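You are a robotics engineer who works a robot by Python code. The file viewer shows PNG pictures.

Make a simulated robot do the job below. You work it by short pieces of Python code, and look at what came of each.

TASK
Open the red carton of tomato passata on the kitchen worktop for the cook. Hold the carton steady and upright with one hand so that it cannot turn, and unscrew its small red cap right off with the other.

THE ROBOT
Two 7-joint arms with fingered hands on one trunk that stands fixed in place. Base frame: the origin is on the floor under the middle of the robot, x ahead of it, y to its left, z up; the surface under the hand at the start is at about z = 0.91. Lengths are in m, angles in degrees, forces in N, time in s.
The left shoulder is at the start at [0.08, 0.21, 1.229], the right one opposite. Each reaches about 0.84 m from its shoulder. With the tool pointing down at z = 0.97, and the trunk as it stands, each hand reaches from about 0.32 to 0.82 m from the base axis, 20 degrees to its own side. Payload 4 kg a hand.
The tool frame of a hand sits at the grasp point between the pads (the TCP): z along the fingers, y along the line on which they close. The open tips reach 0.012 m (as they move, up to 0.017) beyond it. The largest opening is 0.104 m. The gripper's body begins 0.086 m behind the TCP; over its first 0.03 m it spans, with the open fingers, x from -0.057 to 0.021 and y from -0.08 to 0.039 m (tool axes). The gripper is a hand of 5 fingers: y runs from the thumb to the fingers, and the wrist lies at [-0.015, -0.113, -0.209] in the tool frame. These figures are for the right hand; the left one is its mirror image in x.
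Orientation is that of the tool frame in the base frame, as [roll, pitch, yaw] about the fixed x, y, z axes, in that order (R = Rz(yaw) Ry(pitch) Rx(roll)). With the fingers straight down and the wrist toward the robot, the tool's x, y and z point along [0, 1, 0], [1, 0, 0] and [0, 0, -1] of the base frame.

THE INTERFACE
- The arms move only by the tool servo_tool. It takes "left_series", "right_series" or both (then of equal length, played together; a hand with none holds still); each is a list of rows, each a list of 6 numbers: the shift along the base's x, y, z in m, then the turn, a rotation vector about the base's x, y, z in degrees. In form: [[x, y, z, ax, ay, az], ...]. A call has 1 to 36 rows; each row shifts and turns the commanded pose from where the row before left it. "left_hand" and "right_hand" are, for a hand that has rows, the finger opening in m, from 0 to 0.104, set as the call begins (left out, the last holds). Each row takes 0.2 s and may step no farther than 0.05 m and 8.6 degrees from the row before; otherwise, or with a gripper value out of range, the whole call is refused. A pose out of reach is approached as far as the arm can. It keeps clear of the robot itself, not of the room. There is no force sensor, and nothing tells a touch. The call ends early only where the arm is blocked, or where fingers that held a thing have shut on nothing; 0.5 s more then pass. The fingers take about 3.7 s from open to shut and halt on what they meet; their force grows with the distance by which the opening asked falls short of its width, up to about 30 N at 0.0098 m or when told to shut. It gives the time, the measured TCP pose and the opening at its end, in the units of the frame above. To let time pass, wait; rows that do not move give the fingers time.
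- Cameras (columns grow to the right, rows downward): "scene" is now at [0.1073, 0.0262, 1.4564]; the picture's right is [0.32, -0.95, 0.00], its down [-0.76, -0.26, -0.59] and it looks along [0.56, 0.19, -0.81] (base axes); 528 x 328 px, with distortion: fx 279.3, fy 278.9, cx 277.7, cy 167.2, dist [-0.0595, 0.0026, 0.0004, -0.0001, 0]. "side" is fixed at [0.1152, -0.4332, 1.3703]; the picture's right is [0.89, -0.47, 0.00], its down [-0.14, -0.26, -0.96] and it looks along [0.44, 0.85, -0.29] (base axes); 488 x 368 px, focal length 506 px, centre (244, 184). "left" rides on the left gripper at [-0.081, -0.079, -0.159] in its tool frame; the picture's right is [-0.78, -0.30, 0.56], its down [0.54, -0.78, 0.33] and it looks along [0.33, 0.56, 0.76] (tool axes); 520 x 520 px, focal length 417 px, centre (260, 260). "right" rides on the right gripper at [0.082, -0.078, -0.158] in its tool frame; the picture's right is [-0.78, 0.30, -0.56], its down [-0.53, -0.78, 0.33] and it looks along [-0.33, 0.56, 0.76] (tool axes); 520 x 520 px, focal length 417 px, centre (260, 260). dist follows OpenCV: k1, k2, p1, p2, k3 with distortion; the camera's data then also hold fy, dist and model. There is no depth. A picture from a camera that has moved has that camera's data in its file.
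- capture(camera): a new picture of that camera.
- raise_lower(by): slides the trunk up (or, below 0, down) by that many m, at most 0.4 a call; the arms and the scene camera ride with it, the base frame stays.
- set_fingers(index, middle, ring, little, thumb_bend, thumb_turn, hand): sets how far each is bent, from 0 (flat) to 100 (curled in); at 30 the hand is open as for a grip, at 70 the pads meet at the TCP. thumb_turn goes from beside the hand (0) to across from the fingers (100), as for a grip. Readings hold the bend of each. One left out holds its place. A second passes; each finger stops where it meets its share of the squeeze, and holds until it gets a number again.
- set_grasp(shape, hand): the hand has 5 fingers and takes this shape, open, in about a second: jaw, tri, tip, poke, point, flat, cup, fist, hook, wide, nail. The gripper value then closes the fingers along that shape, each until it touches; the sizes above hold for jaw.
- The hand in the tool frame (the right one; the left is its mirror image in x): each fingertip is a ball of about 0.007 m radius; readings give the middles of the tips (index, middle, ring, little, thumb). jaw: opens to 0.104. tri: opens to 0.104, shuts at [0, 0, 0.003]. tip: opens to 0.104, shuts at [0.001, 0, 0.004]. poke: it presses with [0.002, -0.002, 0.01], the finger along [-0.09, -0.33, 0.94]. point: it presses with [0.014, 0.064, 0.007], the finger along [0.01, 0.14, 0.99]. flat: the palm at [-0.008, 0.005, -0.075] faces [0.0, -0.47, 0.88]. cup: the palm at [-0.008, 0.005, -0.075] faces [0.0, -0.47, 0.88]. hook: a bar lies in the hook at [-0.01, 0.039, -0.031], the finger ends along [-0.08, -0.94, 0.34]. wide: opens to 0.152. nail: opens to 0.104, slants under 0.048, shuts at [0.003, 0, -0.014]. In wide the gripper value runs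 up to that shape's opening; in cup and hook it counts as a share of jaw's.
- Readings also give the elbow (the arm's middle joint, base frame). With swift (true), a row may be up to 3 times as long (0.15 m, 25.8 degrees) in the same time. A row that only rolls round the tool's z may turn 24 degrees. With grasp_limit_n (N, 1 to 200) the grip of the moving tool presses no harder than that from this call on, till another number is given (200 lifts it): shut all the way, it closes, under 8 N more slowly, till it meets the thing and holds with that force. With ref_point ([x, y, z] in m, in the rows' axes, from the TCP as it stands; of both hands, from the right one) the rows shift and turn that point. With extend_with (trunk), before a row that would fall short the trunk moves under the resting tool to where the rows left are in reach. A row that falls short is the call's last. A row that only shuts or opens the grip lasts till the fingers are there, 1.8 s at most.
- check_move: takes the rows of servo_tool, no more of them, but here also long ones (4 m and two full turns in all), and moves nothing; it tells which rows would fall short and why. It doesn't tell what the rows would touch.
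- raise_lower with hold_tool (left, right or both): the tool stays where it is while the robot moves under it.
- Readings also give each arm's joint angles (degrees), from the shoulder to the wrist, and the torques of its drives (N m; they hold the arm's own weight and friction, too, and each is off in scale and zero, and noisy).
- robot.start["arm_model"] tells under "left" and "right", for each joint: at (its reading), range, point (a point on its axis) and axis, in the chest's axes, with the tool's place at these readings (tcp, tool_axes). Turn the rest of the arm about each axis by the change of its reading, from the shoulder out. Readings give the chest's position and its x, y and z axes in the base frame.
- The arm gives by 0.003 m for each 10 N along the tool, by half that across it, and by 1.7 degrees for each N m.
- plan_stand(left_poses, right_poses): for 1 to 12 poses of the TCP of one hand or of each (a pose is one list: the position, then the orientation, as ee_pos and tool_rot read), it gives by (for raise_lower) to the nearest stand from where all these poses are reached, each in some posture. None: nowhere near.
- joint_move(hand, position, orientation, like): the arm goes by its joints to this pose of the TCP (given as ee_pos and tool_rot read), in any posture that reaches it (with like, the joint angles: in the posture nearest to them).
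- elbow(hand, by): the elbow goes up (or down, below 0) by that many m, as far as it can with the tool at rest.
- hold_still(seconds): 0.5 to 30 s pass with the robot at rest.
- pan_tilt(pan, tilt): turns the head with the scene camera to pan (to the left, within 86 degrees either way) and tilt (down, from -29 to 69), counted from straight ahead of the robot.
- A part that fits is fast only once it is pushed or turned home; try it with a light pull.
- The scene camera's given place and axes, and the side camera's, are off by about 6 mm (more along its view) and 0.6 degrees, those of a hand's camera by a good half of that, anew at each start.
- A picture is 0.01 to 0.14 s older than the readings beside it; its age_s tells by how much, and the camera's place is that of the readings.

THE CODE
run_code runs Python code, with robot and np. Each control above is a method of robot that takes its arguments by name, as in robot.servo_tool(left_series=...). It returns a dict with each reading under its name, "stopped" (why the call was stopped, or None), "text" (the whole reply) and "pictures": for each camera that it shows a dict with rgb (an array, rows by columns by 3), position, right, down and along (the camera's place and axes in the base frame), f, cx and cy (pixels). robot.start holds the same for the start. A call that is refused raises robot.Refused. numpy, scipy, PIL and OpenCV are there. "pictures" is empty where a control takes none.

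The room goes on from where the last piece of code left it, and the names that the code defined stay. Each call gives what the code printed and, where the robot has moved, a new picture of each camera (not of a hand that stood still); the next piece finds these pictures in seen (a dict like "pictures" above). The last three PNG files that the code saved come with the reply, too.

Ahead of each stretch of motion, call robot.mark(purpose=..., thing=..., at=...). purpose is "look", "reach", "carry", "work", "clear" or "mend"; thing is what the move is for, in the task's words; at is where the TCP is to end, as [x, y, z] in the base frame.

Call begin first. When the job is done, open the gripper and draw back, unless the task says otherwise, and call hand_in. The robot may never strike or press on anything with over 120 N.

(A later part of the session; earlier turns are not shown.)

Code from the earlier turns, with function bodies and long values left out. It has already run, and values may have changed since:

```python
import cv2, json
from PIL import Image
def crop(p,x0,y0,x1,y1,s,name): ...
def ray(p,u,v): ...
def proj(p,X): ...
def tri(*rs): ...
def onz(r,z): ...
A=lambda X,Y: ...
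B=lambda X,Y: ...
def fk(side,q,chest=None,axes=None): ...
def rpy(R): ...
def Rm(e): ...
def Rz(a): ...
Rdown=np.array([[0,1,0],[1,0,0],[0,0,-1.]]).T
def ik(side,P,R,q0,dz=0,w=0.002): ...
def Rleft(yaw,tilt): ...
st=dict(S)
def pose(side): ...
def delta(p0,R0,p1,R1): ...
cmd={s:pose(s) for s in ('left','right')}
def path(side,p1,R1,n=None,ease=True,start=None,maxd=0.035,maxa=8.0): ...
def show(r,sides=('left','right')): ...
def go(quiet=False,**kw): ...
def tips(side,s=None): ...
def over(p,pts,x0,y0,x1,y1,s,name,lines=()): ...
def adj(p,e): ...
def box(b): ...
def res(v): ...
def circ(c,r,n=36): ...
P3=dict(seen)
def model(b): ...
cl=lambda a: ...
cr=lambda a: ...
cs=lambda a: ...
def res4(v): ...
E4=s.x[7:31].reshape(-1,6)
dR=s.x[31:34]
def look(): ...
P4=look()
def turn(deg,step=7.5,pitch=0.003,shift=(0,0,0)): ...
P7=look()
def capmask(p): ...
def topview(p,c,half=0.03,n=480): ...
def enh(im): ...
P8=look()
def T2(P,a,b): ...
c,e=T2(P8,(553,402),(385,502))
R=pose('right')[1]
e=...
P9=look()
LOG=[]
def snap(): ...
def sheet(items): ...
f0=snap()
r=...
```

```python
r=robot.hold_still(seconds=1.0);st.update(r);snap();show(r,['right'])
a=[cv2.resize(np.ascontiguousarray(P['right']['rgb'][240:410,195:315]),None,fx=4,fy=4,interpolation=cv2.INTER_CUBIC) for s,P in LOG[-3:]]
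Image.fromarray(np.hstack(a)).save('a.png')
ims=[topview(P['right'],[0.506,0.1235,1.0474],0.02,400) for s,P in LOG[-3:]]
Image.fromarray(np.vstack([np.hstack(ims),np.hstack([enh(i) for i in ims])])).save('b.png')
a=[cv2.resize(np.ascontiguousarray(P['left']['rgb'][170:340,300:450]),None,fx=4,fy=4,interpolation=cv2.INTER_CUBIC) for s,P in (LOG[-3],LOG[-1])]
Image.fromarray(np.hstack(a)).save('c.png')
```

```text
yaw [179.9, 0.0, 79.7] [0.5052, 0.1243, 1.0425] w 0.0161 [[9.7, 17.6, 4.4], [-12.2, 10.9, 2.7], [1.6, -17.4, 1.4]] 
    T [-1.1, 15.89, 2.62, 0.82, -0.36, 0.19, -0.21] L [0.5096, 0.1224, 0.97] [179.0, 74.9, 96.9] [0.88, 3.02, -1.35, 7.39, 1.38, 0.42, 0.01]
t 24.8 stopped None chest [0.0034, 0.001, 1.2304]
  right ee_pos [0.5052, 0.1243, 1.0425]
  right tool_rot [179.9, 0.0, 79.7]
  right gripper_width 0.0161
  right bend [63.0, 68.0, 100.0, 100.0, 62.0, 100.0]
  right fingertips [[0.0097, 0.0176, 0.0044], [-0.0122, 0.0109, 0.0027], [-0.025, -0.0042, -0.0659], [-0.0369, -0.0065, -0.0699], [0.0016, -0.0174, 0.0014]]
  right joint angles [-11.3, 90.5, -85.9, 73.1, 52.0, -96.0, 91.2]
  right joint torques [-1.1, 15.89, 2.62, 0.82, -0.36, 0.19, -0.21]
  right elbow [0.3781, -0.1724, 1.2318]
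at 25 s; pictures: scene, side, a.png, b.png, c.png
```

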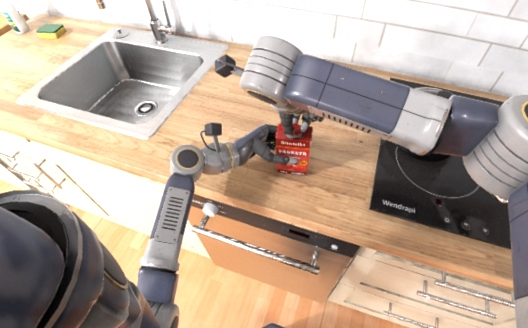

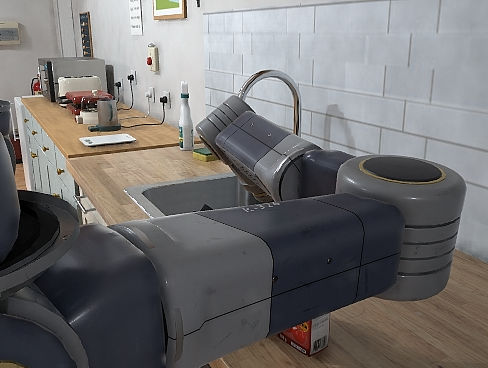

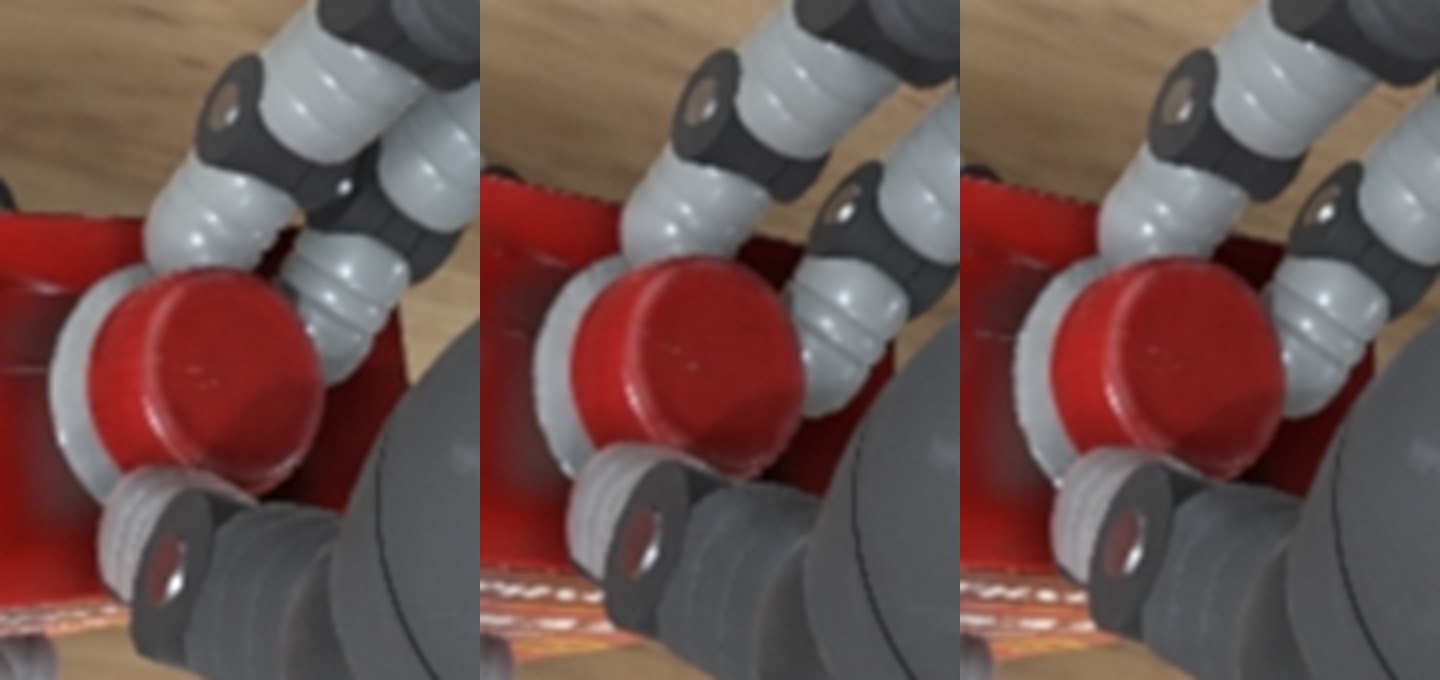

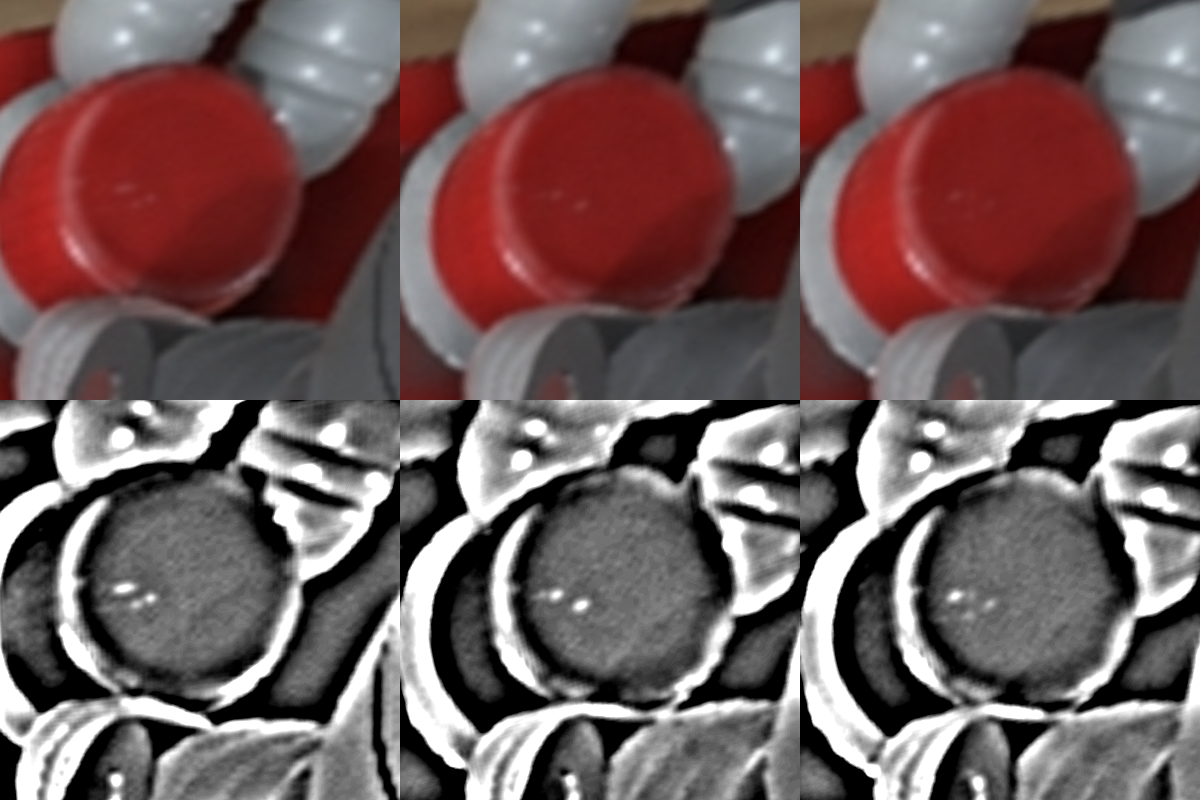

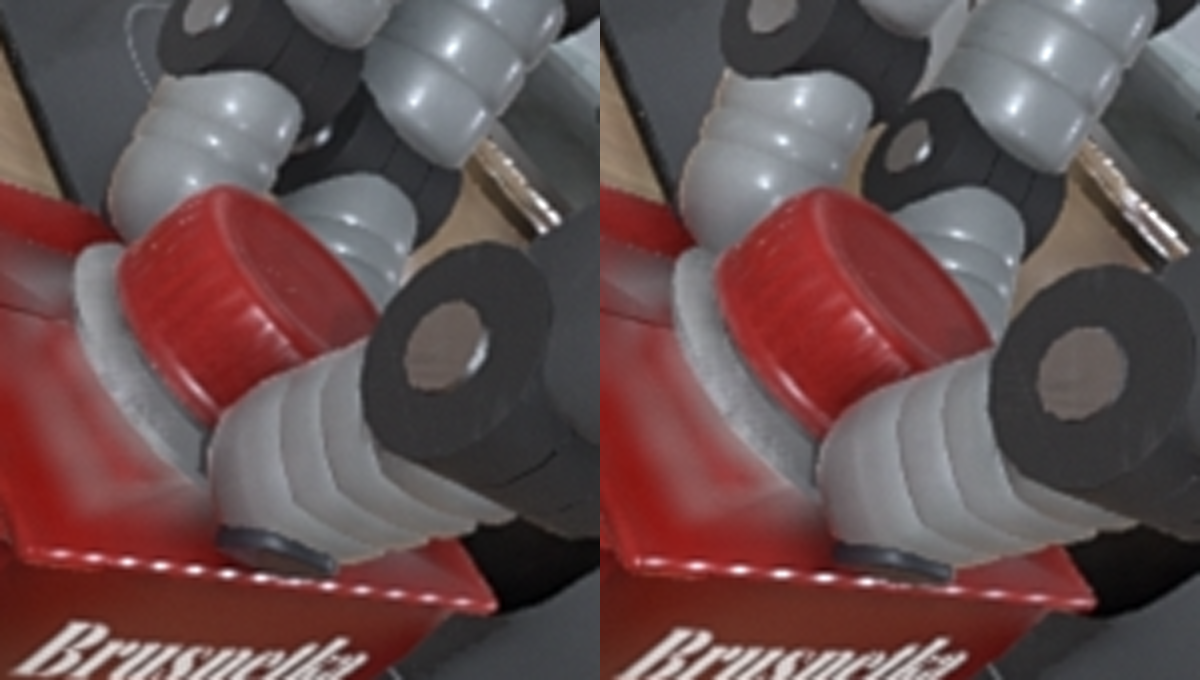

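```python
robot.mark(purpose='mend',thing='small red cap',at=[0.507,0.124,1.043])
r=go(quiet=True,right_series=[[0]*6],right_hand=0.042)
print(st['right_gripper_width'],st['right_fingertips'])
if st['right_gripper_width']>0.033:
    r=go(quiet=True,right_series=path('right',np.array([0.508,0.125,1.070]),Rz(-30)@Rdown,n=4))
    r=robot.set_grasp(shape='tip',hand='right');st.update(r);show(r)
```

```text
0.0433 [[0.0092, 0.0281, 0.0036], [-0.0097, 0.0287, 0.0044], [-0.0253, -0.007, -0.0561], [-0.0368, -0.0085, -0.0632], [0.0006, -0.029, 0.004]]
t 28.4 stopped None chest [0.0035, 0.0015, 1.2264]
  left ee_pos [0.5094, 0.1223, 0.9699]
  left tool_rot [179.5, 74.9, 97.3]
  left gripper_width 0.0362
  left bend [55.0, 55.0, 56.0, 58.0, 55.0, 100.0]
  left fingertips [[-0.0042, 0.0268, 0.0037], [0.0116, 0.0257, 0.0031], [0.0276, 0.0261, -0.0004], [0.0432, 0.0247, -0.0127], [-0.0002, -0.0304, 0.0032]]
  left joint angles [63.1, 9.8, -49.7, 95.8, 76.5, -60.9, 11.6]
  left joint torques [1.71, 4.11, -0.75, 7.06, 1.25, 0.66, 0.0]
  left elbow [0.0857, 0.2529, 0.929]
  right ee_pos [0.5062, 0.1248, 1.0694]
  right tool_rot [179.9, -0.1, 59.8]
  right gripper_width 0.1032
  right bend [31.0, 91.0, 95.0, 96.0, 30.0, 97.0]
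  right fingertips [[0.0012, 0.057, 0.0029], [-0.0089, -0.003, -0.045], [-0.0246, -0.0065, -0.0551], [-0.0369, -0.0094, -0.0621], [0.0, -0.0587, 0.0015]]
  right joint angles [-19.2, 94.1, -84.8, 61.3, 54.8, -107.6, 103.2]
  right joint torques [-0.31, 17.52, 2.87, 0.29, -0.58, -0.14, -0.17]
  right elbow [0.3703, -0.1285, 1.2453]
at 28 s; pictures: scene, right, side
```

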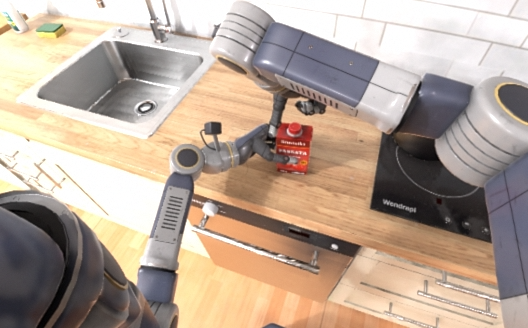

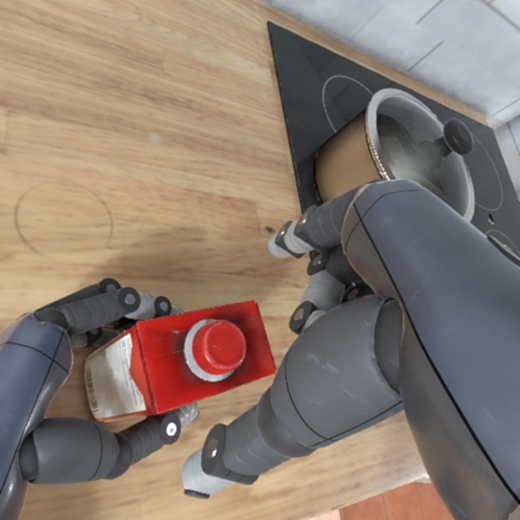

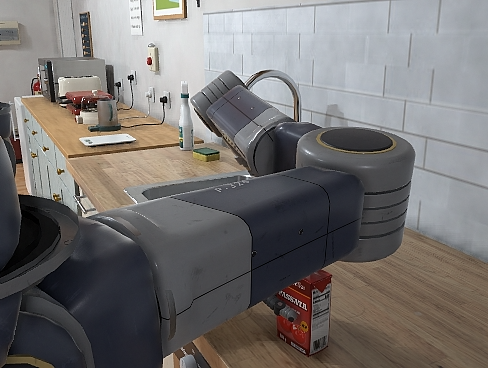

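```python
P10=dict(seen)
def capfit(p,c0,zt=1.0474):
    # fit the cap's top rim (light ring) in a top-down view
    im=topview(p,[c0[0],c0[1],zt],0.02,200);g=im[...,1].astype(np.float32)+im[...,2]
    red=(im[...,0].astype(float)>1.3*im[...,1]);g=np.where(red,g,np.median(g[red])).astype(np.float32)
    g=np.clip(cv2.GaussianBlur(g,(0,0),1.5)-cv2.GaussianBlur(g,(0,0),6),-15,15)
    a=np.linspace(0,2*np.pi,90,endpoint=False);best=(-1e9,)
    for rr in (54,56,58):
        for dx in range(-30,31):
            for dy in range(-30,31):
                v=g[(100+dy+rr*np.sin(a)).astype(int),(100+dx+rr*np.cos(a)).astype(int)].mean()
                if v>best[0]:best=(v,dx,dy,rr)
    return np.array([c0[0]-best[2]*0.0002,c0[1]-best[1]*0.0002,zt]),best
for P in (P3,P4,P7,P8,P9,P10): print(capfit(P['right'],[0.508,0.124]))
c,_=capfit(P10['right'],[0.508,0.124])
assert np.linalg.norm(c[:2]-[0.507,0.124])<0.004
C=np.array([c[0],c[1]+0.0005,1.0440])
robot.mark(purpose='reach',thing='small red cap',at=C.tolist())
d=C-np.array(st['right_ee_pos']);print(d)
w=np.array([0,0,0,0.3,0.6,1,1,1,1,1,0.7,0.4]);w/=w.sum()
r=go(right_series=[np.r_[d*x,0,0,0].tolist() for x in w],right_hand=0.037)
P11=look()
```

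```text
(array([0.508 , 0.124 , 1.0474]), (np.float32(12.387384), 0, 0, 56))
(array([0.5084, 0.1222, 1.0474]), (np.float32(12.330241), 9, -2, 58))
(array([0.5082, 0.1224, 1.0474]), (np.float32(13.696209), 8, -1, 58))
(array([0.5078, 0.122 , 1.0474]), (np.float32(13.484369), 10, 1, 58))
(array([0.507 , 0.1256, 1.0474]), (np.float32(12.116817), -8, 5, 58))
(array([0.507 , 0.123 , 1.0474]), (np.float32(13.887295), 5, 5, 58))
[ 0.0008 -0.0013 -0.0254]
t 32.7 stopped None chest [0.0035, 0.0015, 1.2264]
  right ee_pos [0.5075, 0.1224, 1.045]
  right tool_rot [179.9, -0.1, 59.8]
  right gripper_width 0.0363
  right bend [56.0, 93.0, 95.0, 96.0, 56.0, 100.0]
  right fingertips [[0.0008, 0.0246, 0.0034], [-0.0084, -0.0034, -0.0481], [-0.0246, -0.0065, -0.0551], [-0.036, -0.0073, -0.0616], [-0.0007, -0.0279, 0.0023]]
  right joint angles [-18.7, 91.2, -85.7, 62.1, 53.1, -105.9, 104.5]
  right joint torques [-0.55, 18.13, 2.6, 0.37, -0.59, -0.22, -0.2]
  right elbow [0.3731, -0.1353, 1.2328]
at 33 s; pictures: scene, right, side, a.png, b.png, c.png
```

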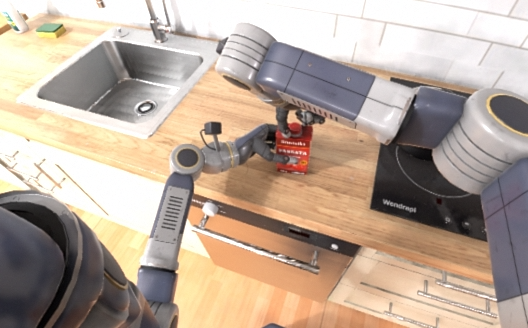

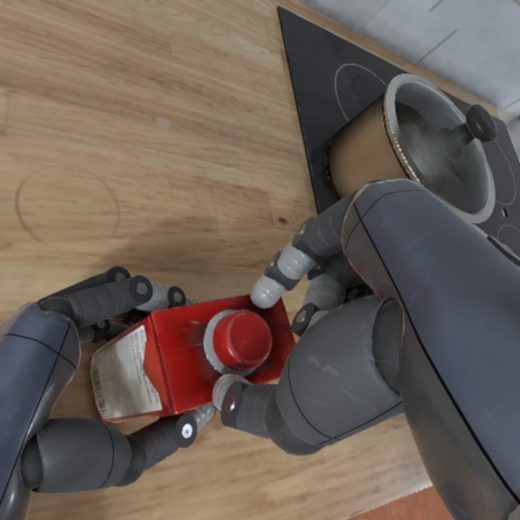

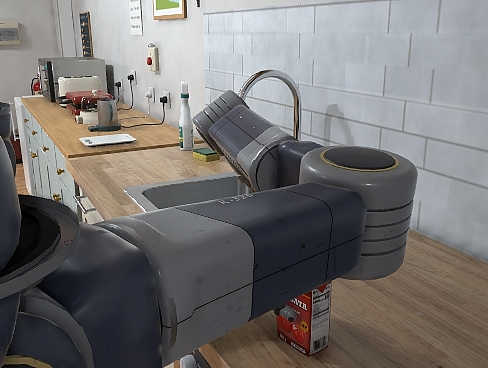

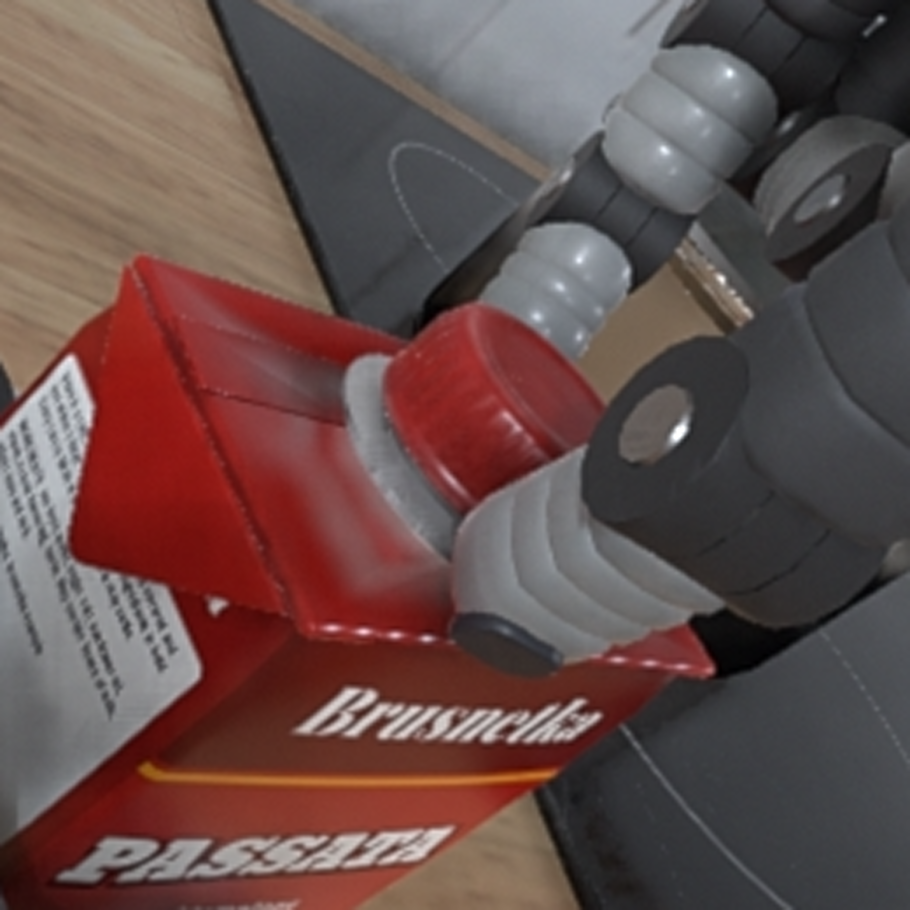

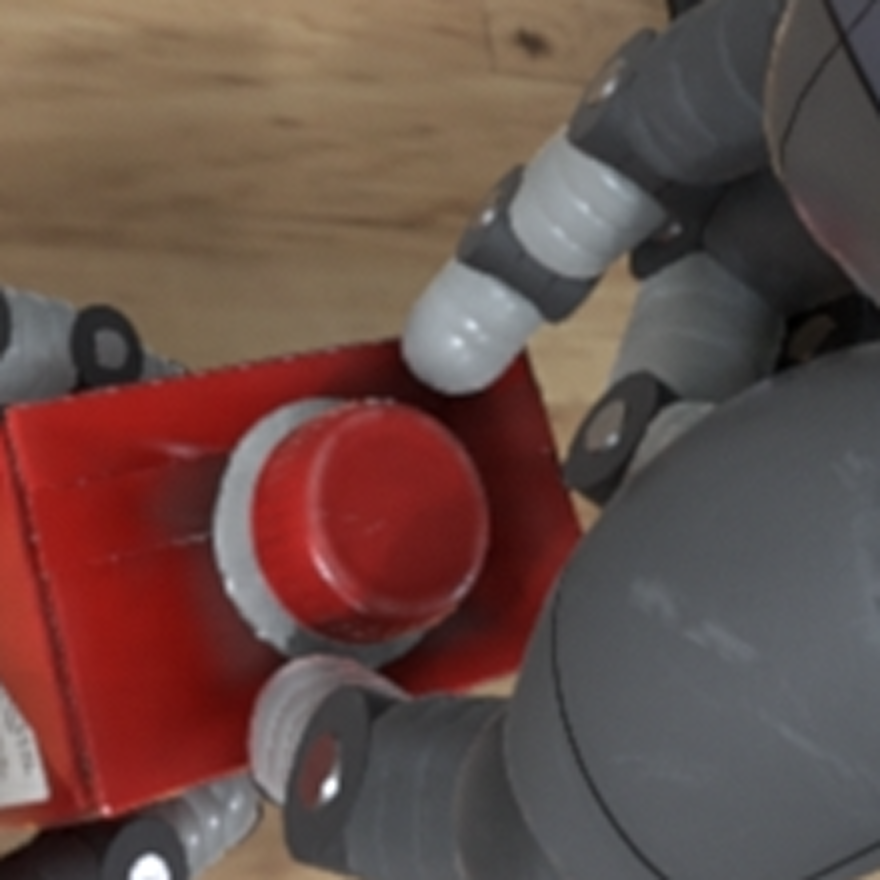

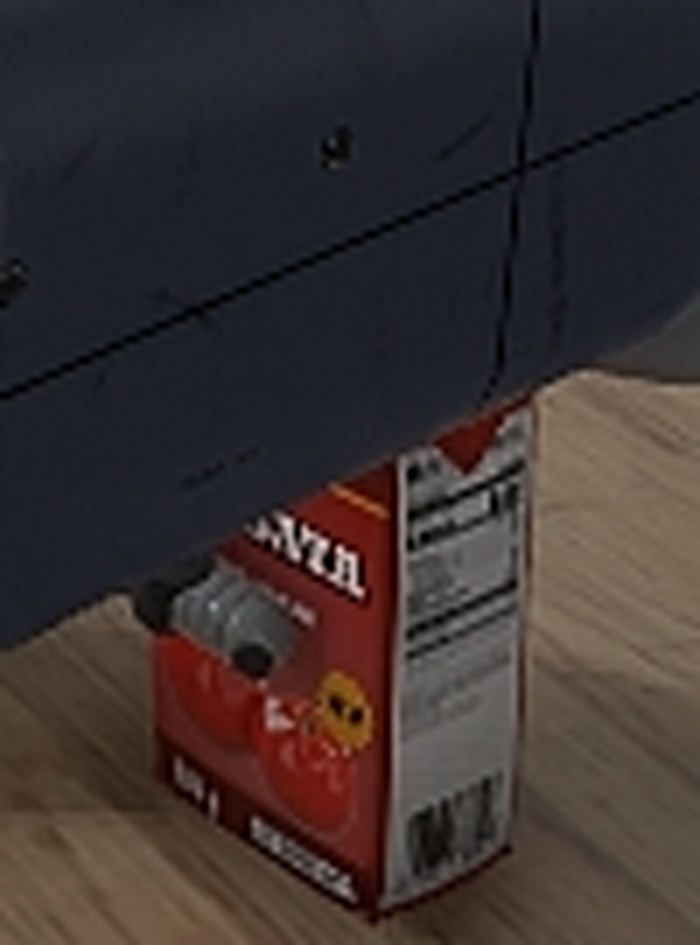

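```python
q=adj(P11['right'],E4[3]);R=pose('right')[1]
f=lambda a,z:onz(ray(q,150+a[0]/4,210+a[1]/4),z)
i_,t_,c_=f((455,342),1.0414),f((320,728),1.0420),f((398,508),1.0463)
off=R.T@(c_-(i_+t_)/2);print(off,np.linalg.norm(i_-t_))
d=R@[np.clip(off[0],0,0.003),np.clip(off[1],-0.001,0.001),0.0012]
r=go(right_series=[np.r_[d,0,0,0].tolist()]+[[0]*6]*9,right_hand=0.0)
LOG=[];f0=snap()
P12=look()
```

```text
[ 0.0022 -0.0005 -0.0046] 0.051058423099025016
t 34.9 stopped None chest [0.0037, 0.0016, 1.2264]
  right ee_pos [0.508, 0.1248, 1.0432]
  right tool_rot [179.8, -0.1, 59.8]
  right gripper_width 0.0193
  right bend [62.0, 100.0, 100.0, 100.0, 61.0, 100.0]
  right fingertips [[0.0005, 0.0162, 0.0039], [-0.0082, -0.0028, -0.0575], [-0.0251, -0.0058, -0.066], [-0.0367, -0.0058, -0.0705], [0.0002, -0.0209, 0.0027]]
  right joint angles [-19.2, 91.1, -85.8, 61.3, 52.9, -105.6, 104.3]
  right joint torques [-0.35, 17.6, 2.47, 0.63, -0.51, -0.4, -0.16]
  right elbow [0.37, -0.131, 1.2326]
yaw [179.8, -0.1, 59.8] [0.508, 0.1248, 1.0432] w 0.0193 [[0.5, 16.2, 3.9], [-8.2, -2.8, -57.5], [0.2, -20.9, 2.7]] 
    T [-0.35, 17.6, 2.47, 0.63, -0.51, -0.4, -0.16] L [0.5095, 0.1221, 0.9699] [179.1, 74.9, 96.8] [1.89, 3.9, -0.01, 7.17, 1.17, 0.69, -0.02]
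at 35 s; pictures: scene, right, side, a.png, b.png, c.png
```

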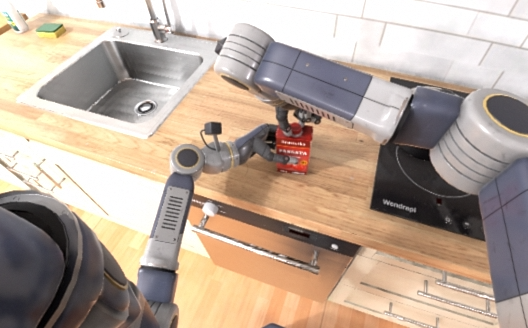

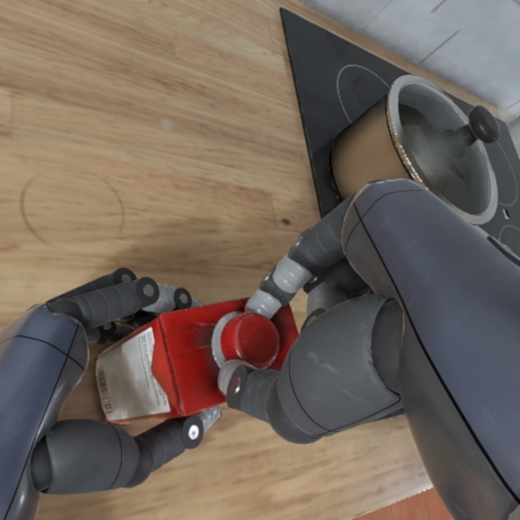

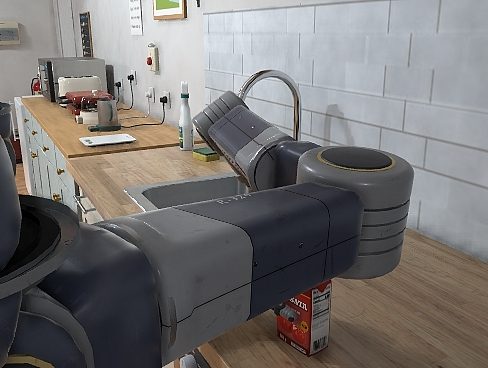

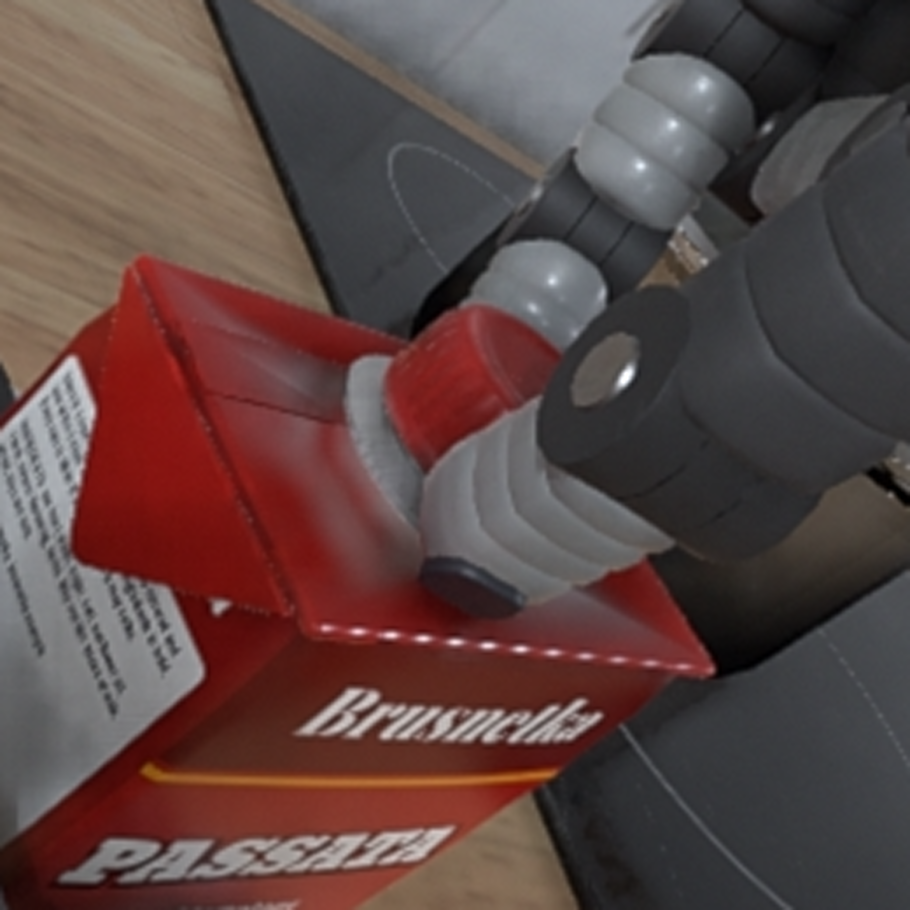

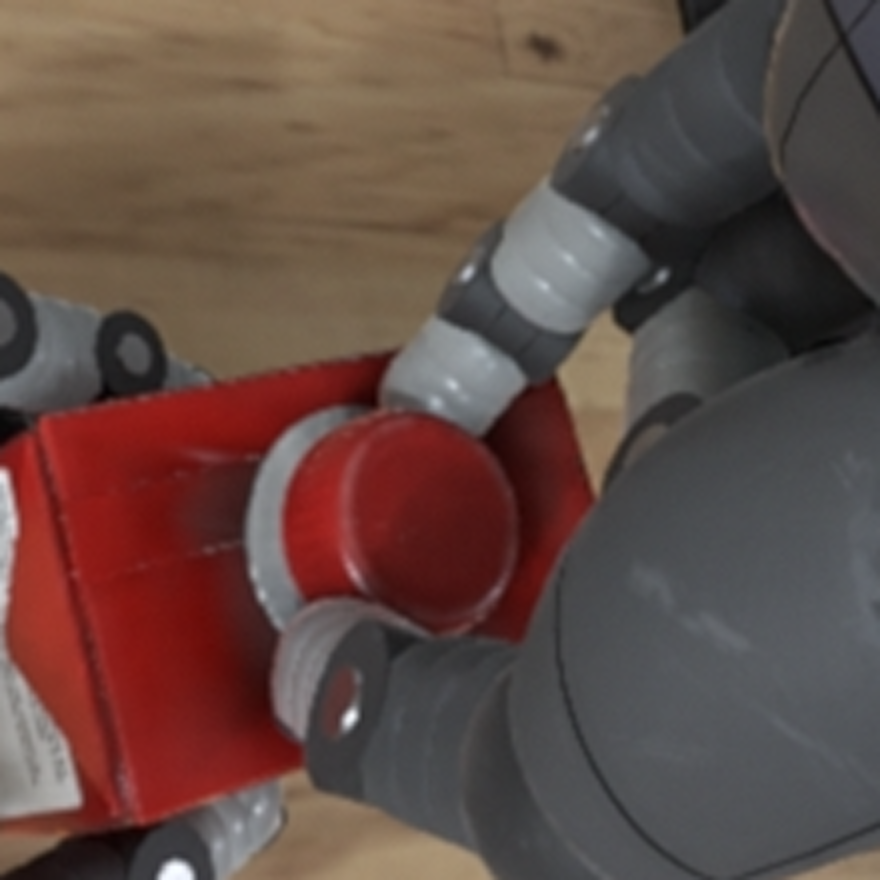

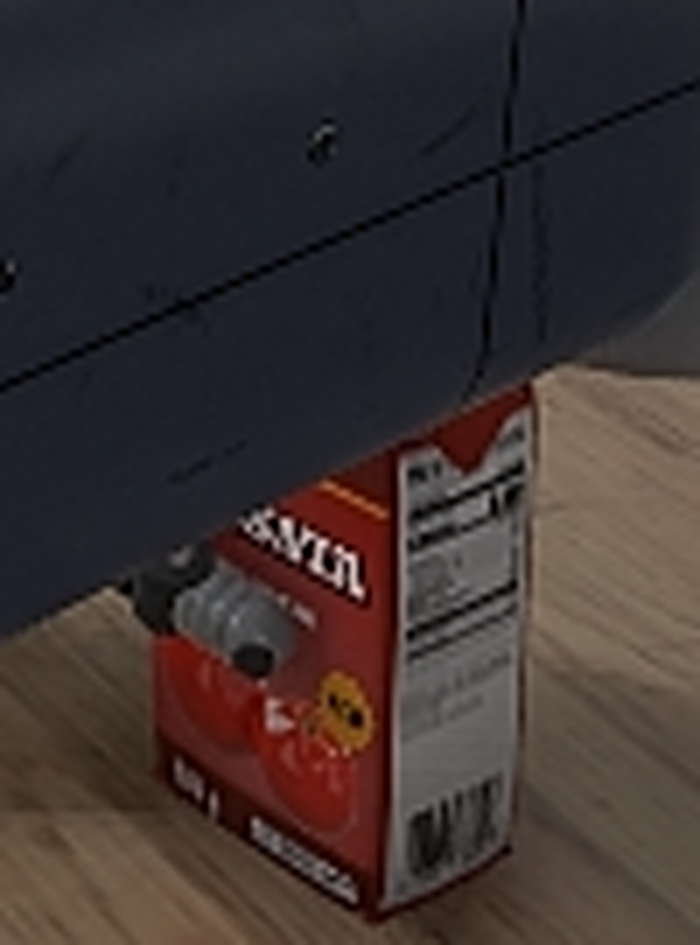

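```python
robot.mark(purpose='work',thing='small red cap',at=[0.508,0.125,1.044])
def turn2(deg,step=7.5,pitch=0.0,shift=(0,0,0),axis=(0,-0.0015,0)):
    rows=turn(deg,step,pitch,shift);R=cmd['right'][1];a=R@np.array(axis)
    for row in rows:
        b=Rz(row[5])@a;row[0]+=a[0]-b[0];row[1]+=a[1]-b[1];a=b
    return rows
for i in range(2):
    r=go(quiet=True,right_series=turn2(12,3))
    f=snap()
    if r['stopped'] or np.abs(f-f0)[[0,2]].max()>4: print('stop',r['stopped']);break
def sheet2(items):
    a=[cv2.resize(np.ascontiguousarray(P['left']['rgb'][140:380,230:470]),(400,400),interpolation=cv2.INTER_CUBIC) for s,P in items]
    b=[cv2.resize(np.ascontiguousarray(P['right']['rgb'][260:410,175:325]),(400,400),interpolation=cv2.INTER_CUBIC) for s,P in items]
    c=[enh(topview(P['right'],[0.507,0.1245,1.0474],0.02,400)) for s,P in items]
    Image.fromarray(np.vstack([np.hstack(a),np.hstack(b),np.hstack(c)])).save('a.png')
sheet2(LOG[-3:])
```

```text
yaw [-179.9, 0.0, 71.6] [0.508, 0.1233, 1.0445] w 0.0201 [[1.4, 15.5, 4.0], [-8.3, -1.7, -59.4], [2.0, -19.2, 3.2]] 
    T [-1.05, 18.5, 3.33, 1.04, -0.73, -0.27, -0.2] L [0.5096, 0.1221, 0.97] [179.7, 74.8, 97.6] [2.25, 3.68, -0.44, 7.15, 0.8, 0.88, -0.02]
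yaw [-179.7, 0.0, 83.8] [0.5095, 0.1256, 1.0443] w 0.0172 [[0.6, 16.3, 4.3], [-8.3, -1.7, -59.4], [4.5, -18.2, 2.9]] 
    T [-0.54, 17.84, 3.88, 0.88, -0.8, 0.37, -0.2] L [0.5102, 0.1229, 0.9703] [179.9, 74.8, 98.0] [1.08, 3.06, -1.32, 7.15, 0.93, 0.14, -0.12]
stop None
at 38 s; pictures: scene, right, side, a.png
```

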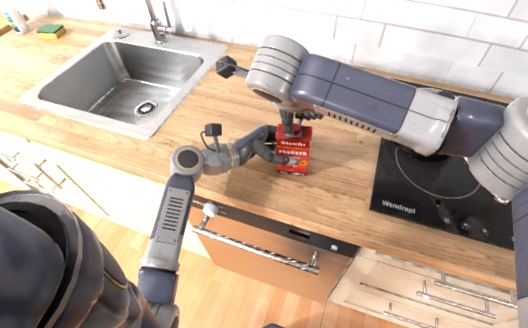

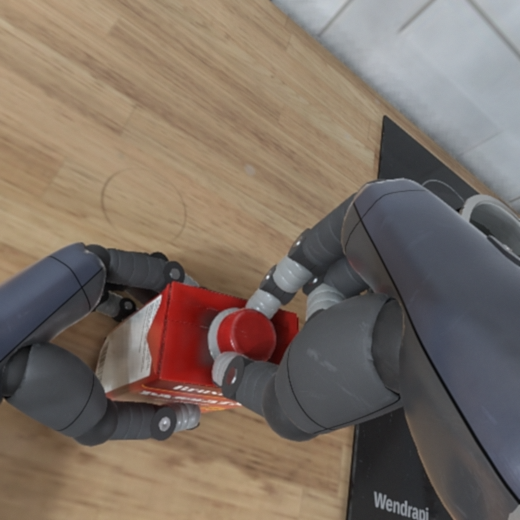

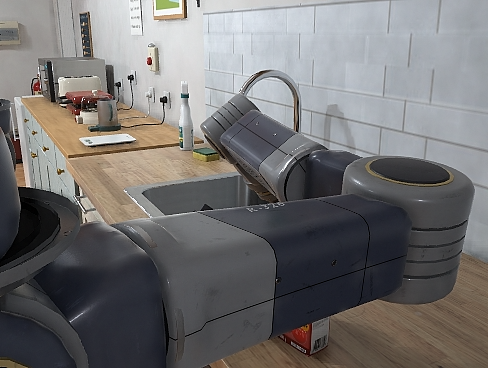

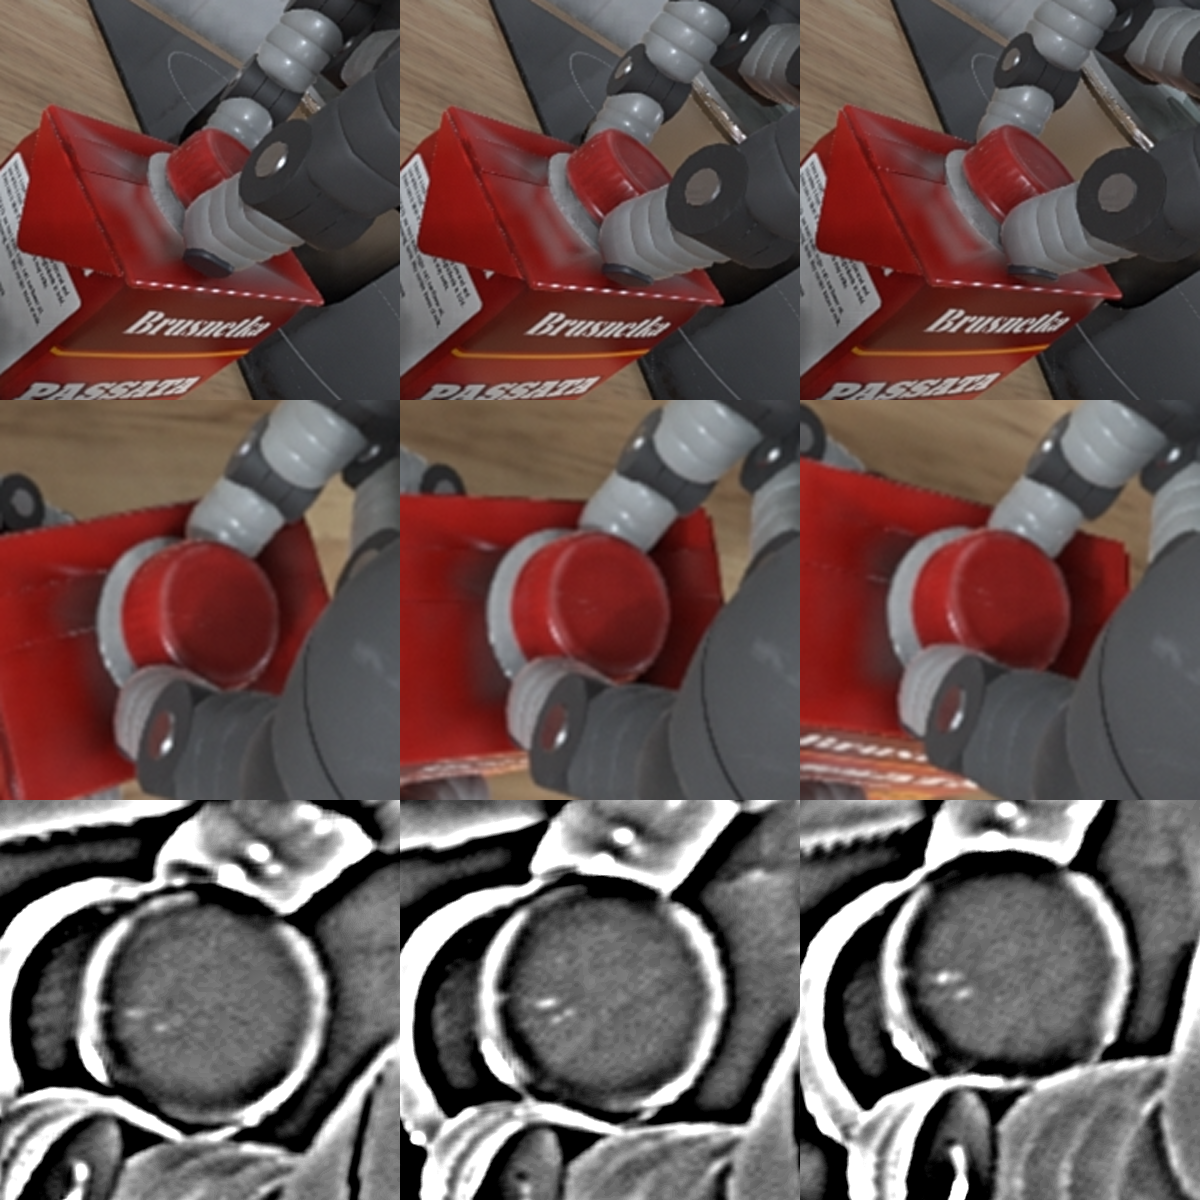

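```python
robot.mark(purpose='mend',thing='small red cap',at=st['right_ee_pos'])
def track(a,b,x,y,h=11,m=14):
    up=lambda im:cv2.resize(cv2.cvtColor(np.ascontiguousarray(im),cv2.COLOR_RGB2GRAY),None,fx=5,fy=5,interpolation=cv2.INTER_CUBIC)
    t=up(a[y-h:y+h,x-h:x+h]);s=up(b[y-h-m:y+h+m,x-h-m:x+h+m])
    R_=cv2.matchTemplate(s,t,cv2.TM_CCOEFF_NORMED);_,v,_,l=cv2.minMaxLoc(R_)
    return (round(l[0]/5-m,1),round(l[1]/5-m,1),round(v,2))
ref=P12['right']['rgb']
def tr():
    b=LOG[-1][1]['right']['rgb'];print('    index',track(ref,b,270,292),'thumb',track(ref,b,235,385),'cap',track(ref,b,228,340,h=16))
tr()
for F in (2,8,15,200):
    r=go(quiet=True,right_series=[[0]*6]*3,right_hand=0.0,grasp_limit_n=F);print('F',F,r['stopped']);snap();tr()
sheet2([LOG[-5],LOG[-4],LOG[-1]])
```

```text
index (0.4, -0.4, 0.99) thumb (-3.8, -9.4, 0.94) cap (-3.4, -4.6, 0.96)
F 2 None
yaw [-179.8, -0.1, 83.8] [0.5081, 0.1257, 1.0452] w 0.0206 [[0.0, 17.4, 3.7], [-8.3, -1.7, -59.4], [2.2, -20.2, 2.9]] 
    T [-0.6, 17.8, 3.52, 0.95, -0.78, 0.15, -0.26] L [0.5099, 0.1226, 0.9702] [179.5, 74.8, 97.5] [1.29, 4.15, -0.76, 6.49, 1.22, 0.21, -0.06]
    index (0.6, -1.0, 0.98) thumb (-3.0, -1.0, 0.96) cap (-2.0, -1.0, 0.97)
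F 8 None
yaw [-179.8, -0.1, 83.9] [0.5081, 0.1256, 1.0453] w 0.0198 [[0.0, 17.4, 3.7], [-8.3, -2.5, -57.6], [2.4, -19.2, 3.0]] 
    T [-0.29, 17.93, 3.6, 0.95, -0.79, 0.0, -0.23] L [0.5098, 0.1225, 0.9702] [179.2, 74.9, 97.3] [1.6, 3.4, -1.18, 7.3, 1.08, 0.36, -0.08]
    index (0.4, -0.6, 0.98) thumb (-2.8, -2.0, 0.91) cap (-1.6, -1.2, 0.95)
F 15 None
yaw [-179.8, -0.1, 83.8] [0.5081, 0.1256, 1.0452] w 0.0192 [[0.0, 17.4, 3.7], [-7.9, -2.1, -58.5], [1.1, -18.2, 3.6]] 
    T [-0.4, 17.71, 3.73, 0.59, -0.71, -0.08, -0.26] L [0.5103, 0.1224, 0.9705] [179.6, 74.9, 97.7] [1.64, 3.33, -0.61, 7.09, 0.92, 0.54, -0.06]
    index (-0.4, -0.4, 0.99) thumb (-1.0, -2.4, 0.93) cap (-0.2, -0.4, 0.96)
F 200 None
yaw [-179.8, -0.1, 83.9] [0.508, 0.1257, 1.0452] w 0.0172 [[1.1, 16.3, 3.6], [-7.9, -2.1, -58.5], [-0.2, -17.7, 3.0]] 
    T [0.18, 17.66, 3.09, 0.3, -0.73, -0.38, -0.27] L [0.5101, 0.1215, 0.9702] [179.6, 74.8, 97.6] [2.11, 4.12, -0.25, 6.14, 0.63, 0.58, -0.03]
    index (-1.0, -0.2, 0.99) thumb (2.0, -5.2, 0.95) cap (4.2, 0.2, 0.95)
at 41 s; pictures: scene, side, a.png
```

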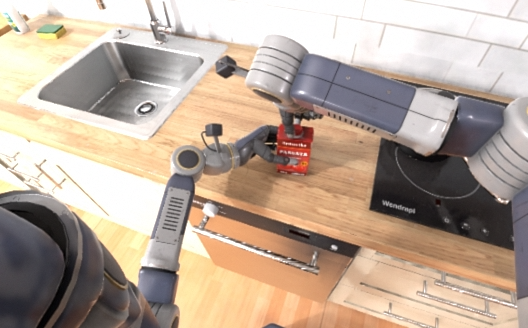

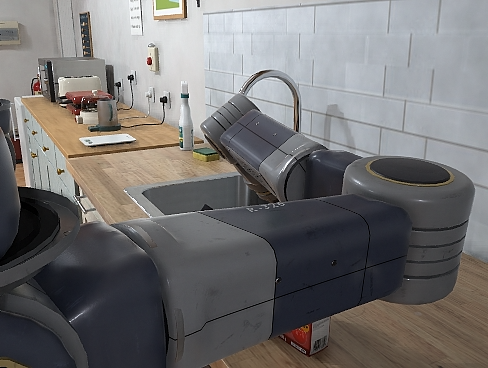

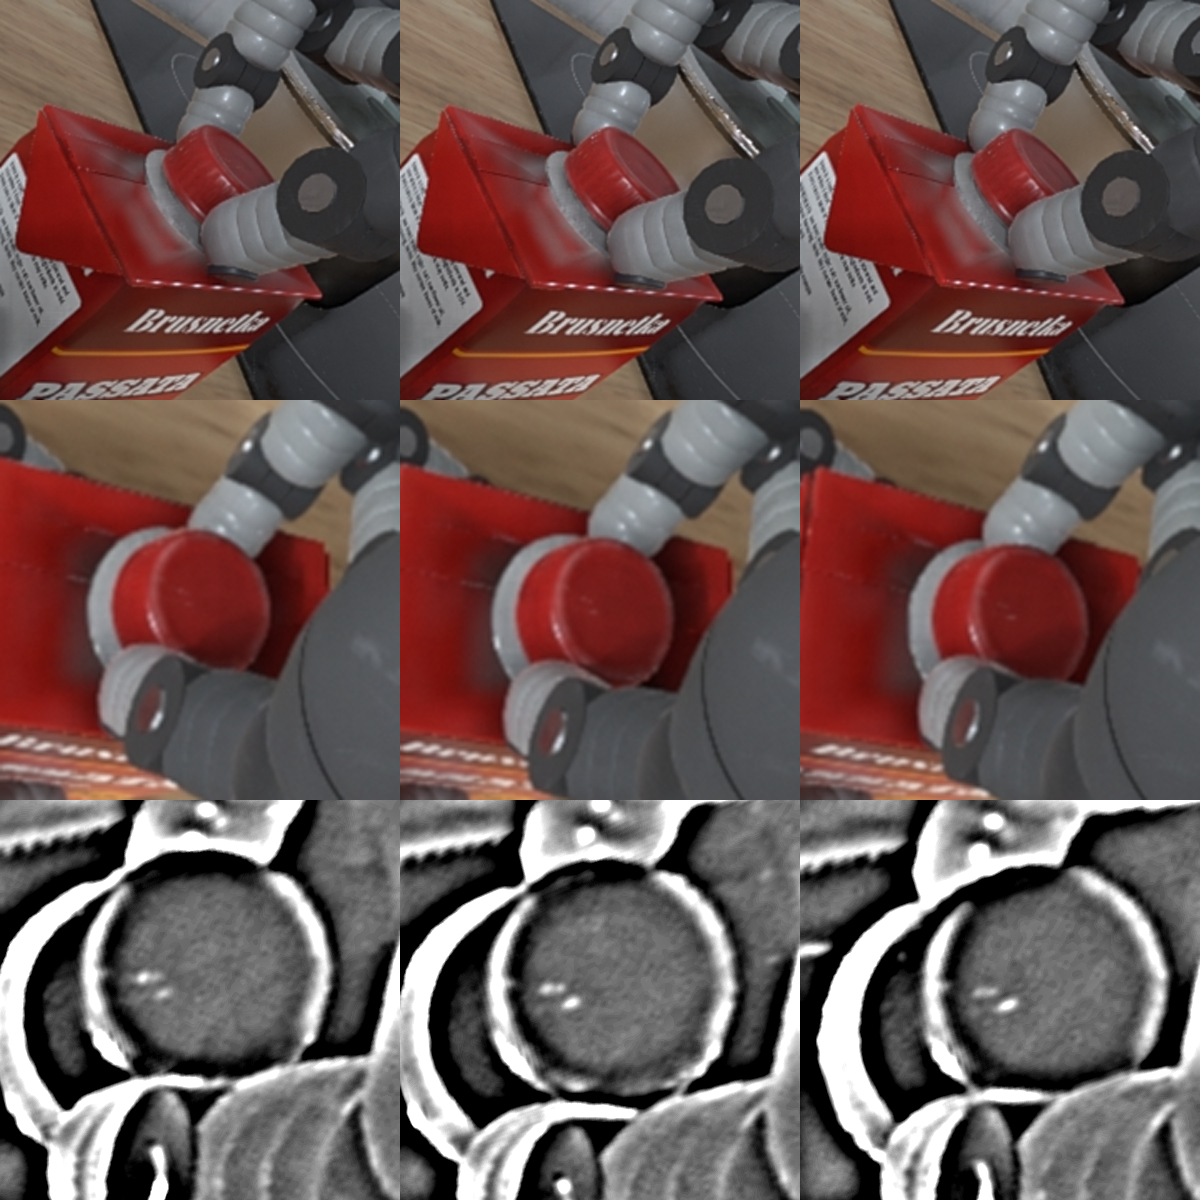

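```python
snap();tr()
r=robot.hold_still(seconds=0.5);st.update(r);print(r['time']);snap();tr()
r=go(quiet=True,right_series=[[0]*6]*2,right_hand=0.0,grasp_limit_n=10);print(r['time'],r['stopped']);snap();tr()
r=robot.hold_still(seconds=1.0);st.update(r);print(r['time']);snap();tr()
sheet2([LOG[-4],LOG[-3],LOG[-1]])
```

```text
yaw [-179.8, -0.1, 83.9] [0.508, 0.1257, 1.0452] w 0.0172 [[1.1, 16.3, 3.6], [-7.9, -2.1, -58.5], [-0.2, -17.7, 3.0]] 
    T [0.18, 17.66, 3.09, 0.3, -0.73, -0.38, -0.27] L [0.5101, 0.1215, 0.9702] [179.6, 74.8, 97.6] [2.11, 4.12, -0.25, 6.14, 0.63, 0.58, -0.03]
    index (-1.0, -0.2, 0.99) thumb (2.0, -5.2, 0.95) cap (4.2, 0.2, 0.95)
41.4
yaw [-179.8, -0.1, 83.9] [0.5081, 0.1257, 1.0453] w 0.017 [[1.1, 16.3, 3.6], [-7.9, -2.1, -58.5], [-0.2, -17.7, 3.0]] 
    T [0.24, 17.52, 3.41, 0.95, -0.72, -0.3, -0.25] L [0.5101, 0.1214, 0.9703] [179.2, 74.8, 97.3] [2.24, 4.1, -0.32, 6.45, 0.71, 0.52, -0.09]
    index (-0.8, -0.2, 0.99) thumb (2.4, -6.0, 0.94) cap (4.4, 0.2, 0.95)
42.3 None
yaw [-179.8, -0.1, 83.9] [0.5081, 0.1257, 1.0456] w 0.0175 [[0.2, 15.7, 3.4], [-7.9, -2.1, -58.5], [-1.0, -19.0, 2.6]] 
    T [0.2, 17.28, 3.14, 0.51, -0.68, -0.41, -0.28] L [0.5099, 0.1214, 0.9703] [179.2, 74.8, 97.3] [2.42, 3.42, 0.05, 6.47, 0.61, 0.76, -0.09]
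    index (-1.0, 0.4, 0.98) thumb (1.4, -1.6, 0.95) cap (3.6, 1.6, 0.94)
43.3
yaw [-179.8, -0.1, 83.9] [0.508, 0.1257, 1.0456] w 0.0183 [[0.2, 15.7, 3.4], [-7.9, -2.1, -58.5], [-1.0, -19.0, 2.6]] 
    T [0.38, 16.91, 3.09, 0.67, -0.7, -0.42, -0.26] L [0.51, 0.1215, 0.9701] [179.6, 74.8, 97.6] [2.66, 4.5, -0.41, 6.39, 0.69, 0.7, -0.11]
    index (-1.0, 0.4, 0.98) thumb (1.6, -0.6, 0.94) cap (3.8, 1.4, 0.95)
at 43 s; pictures: scene, side, a.png
```

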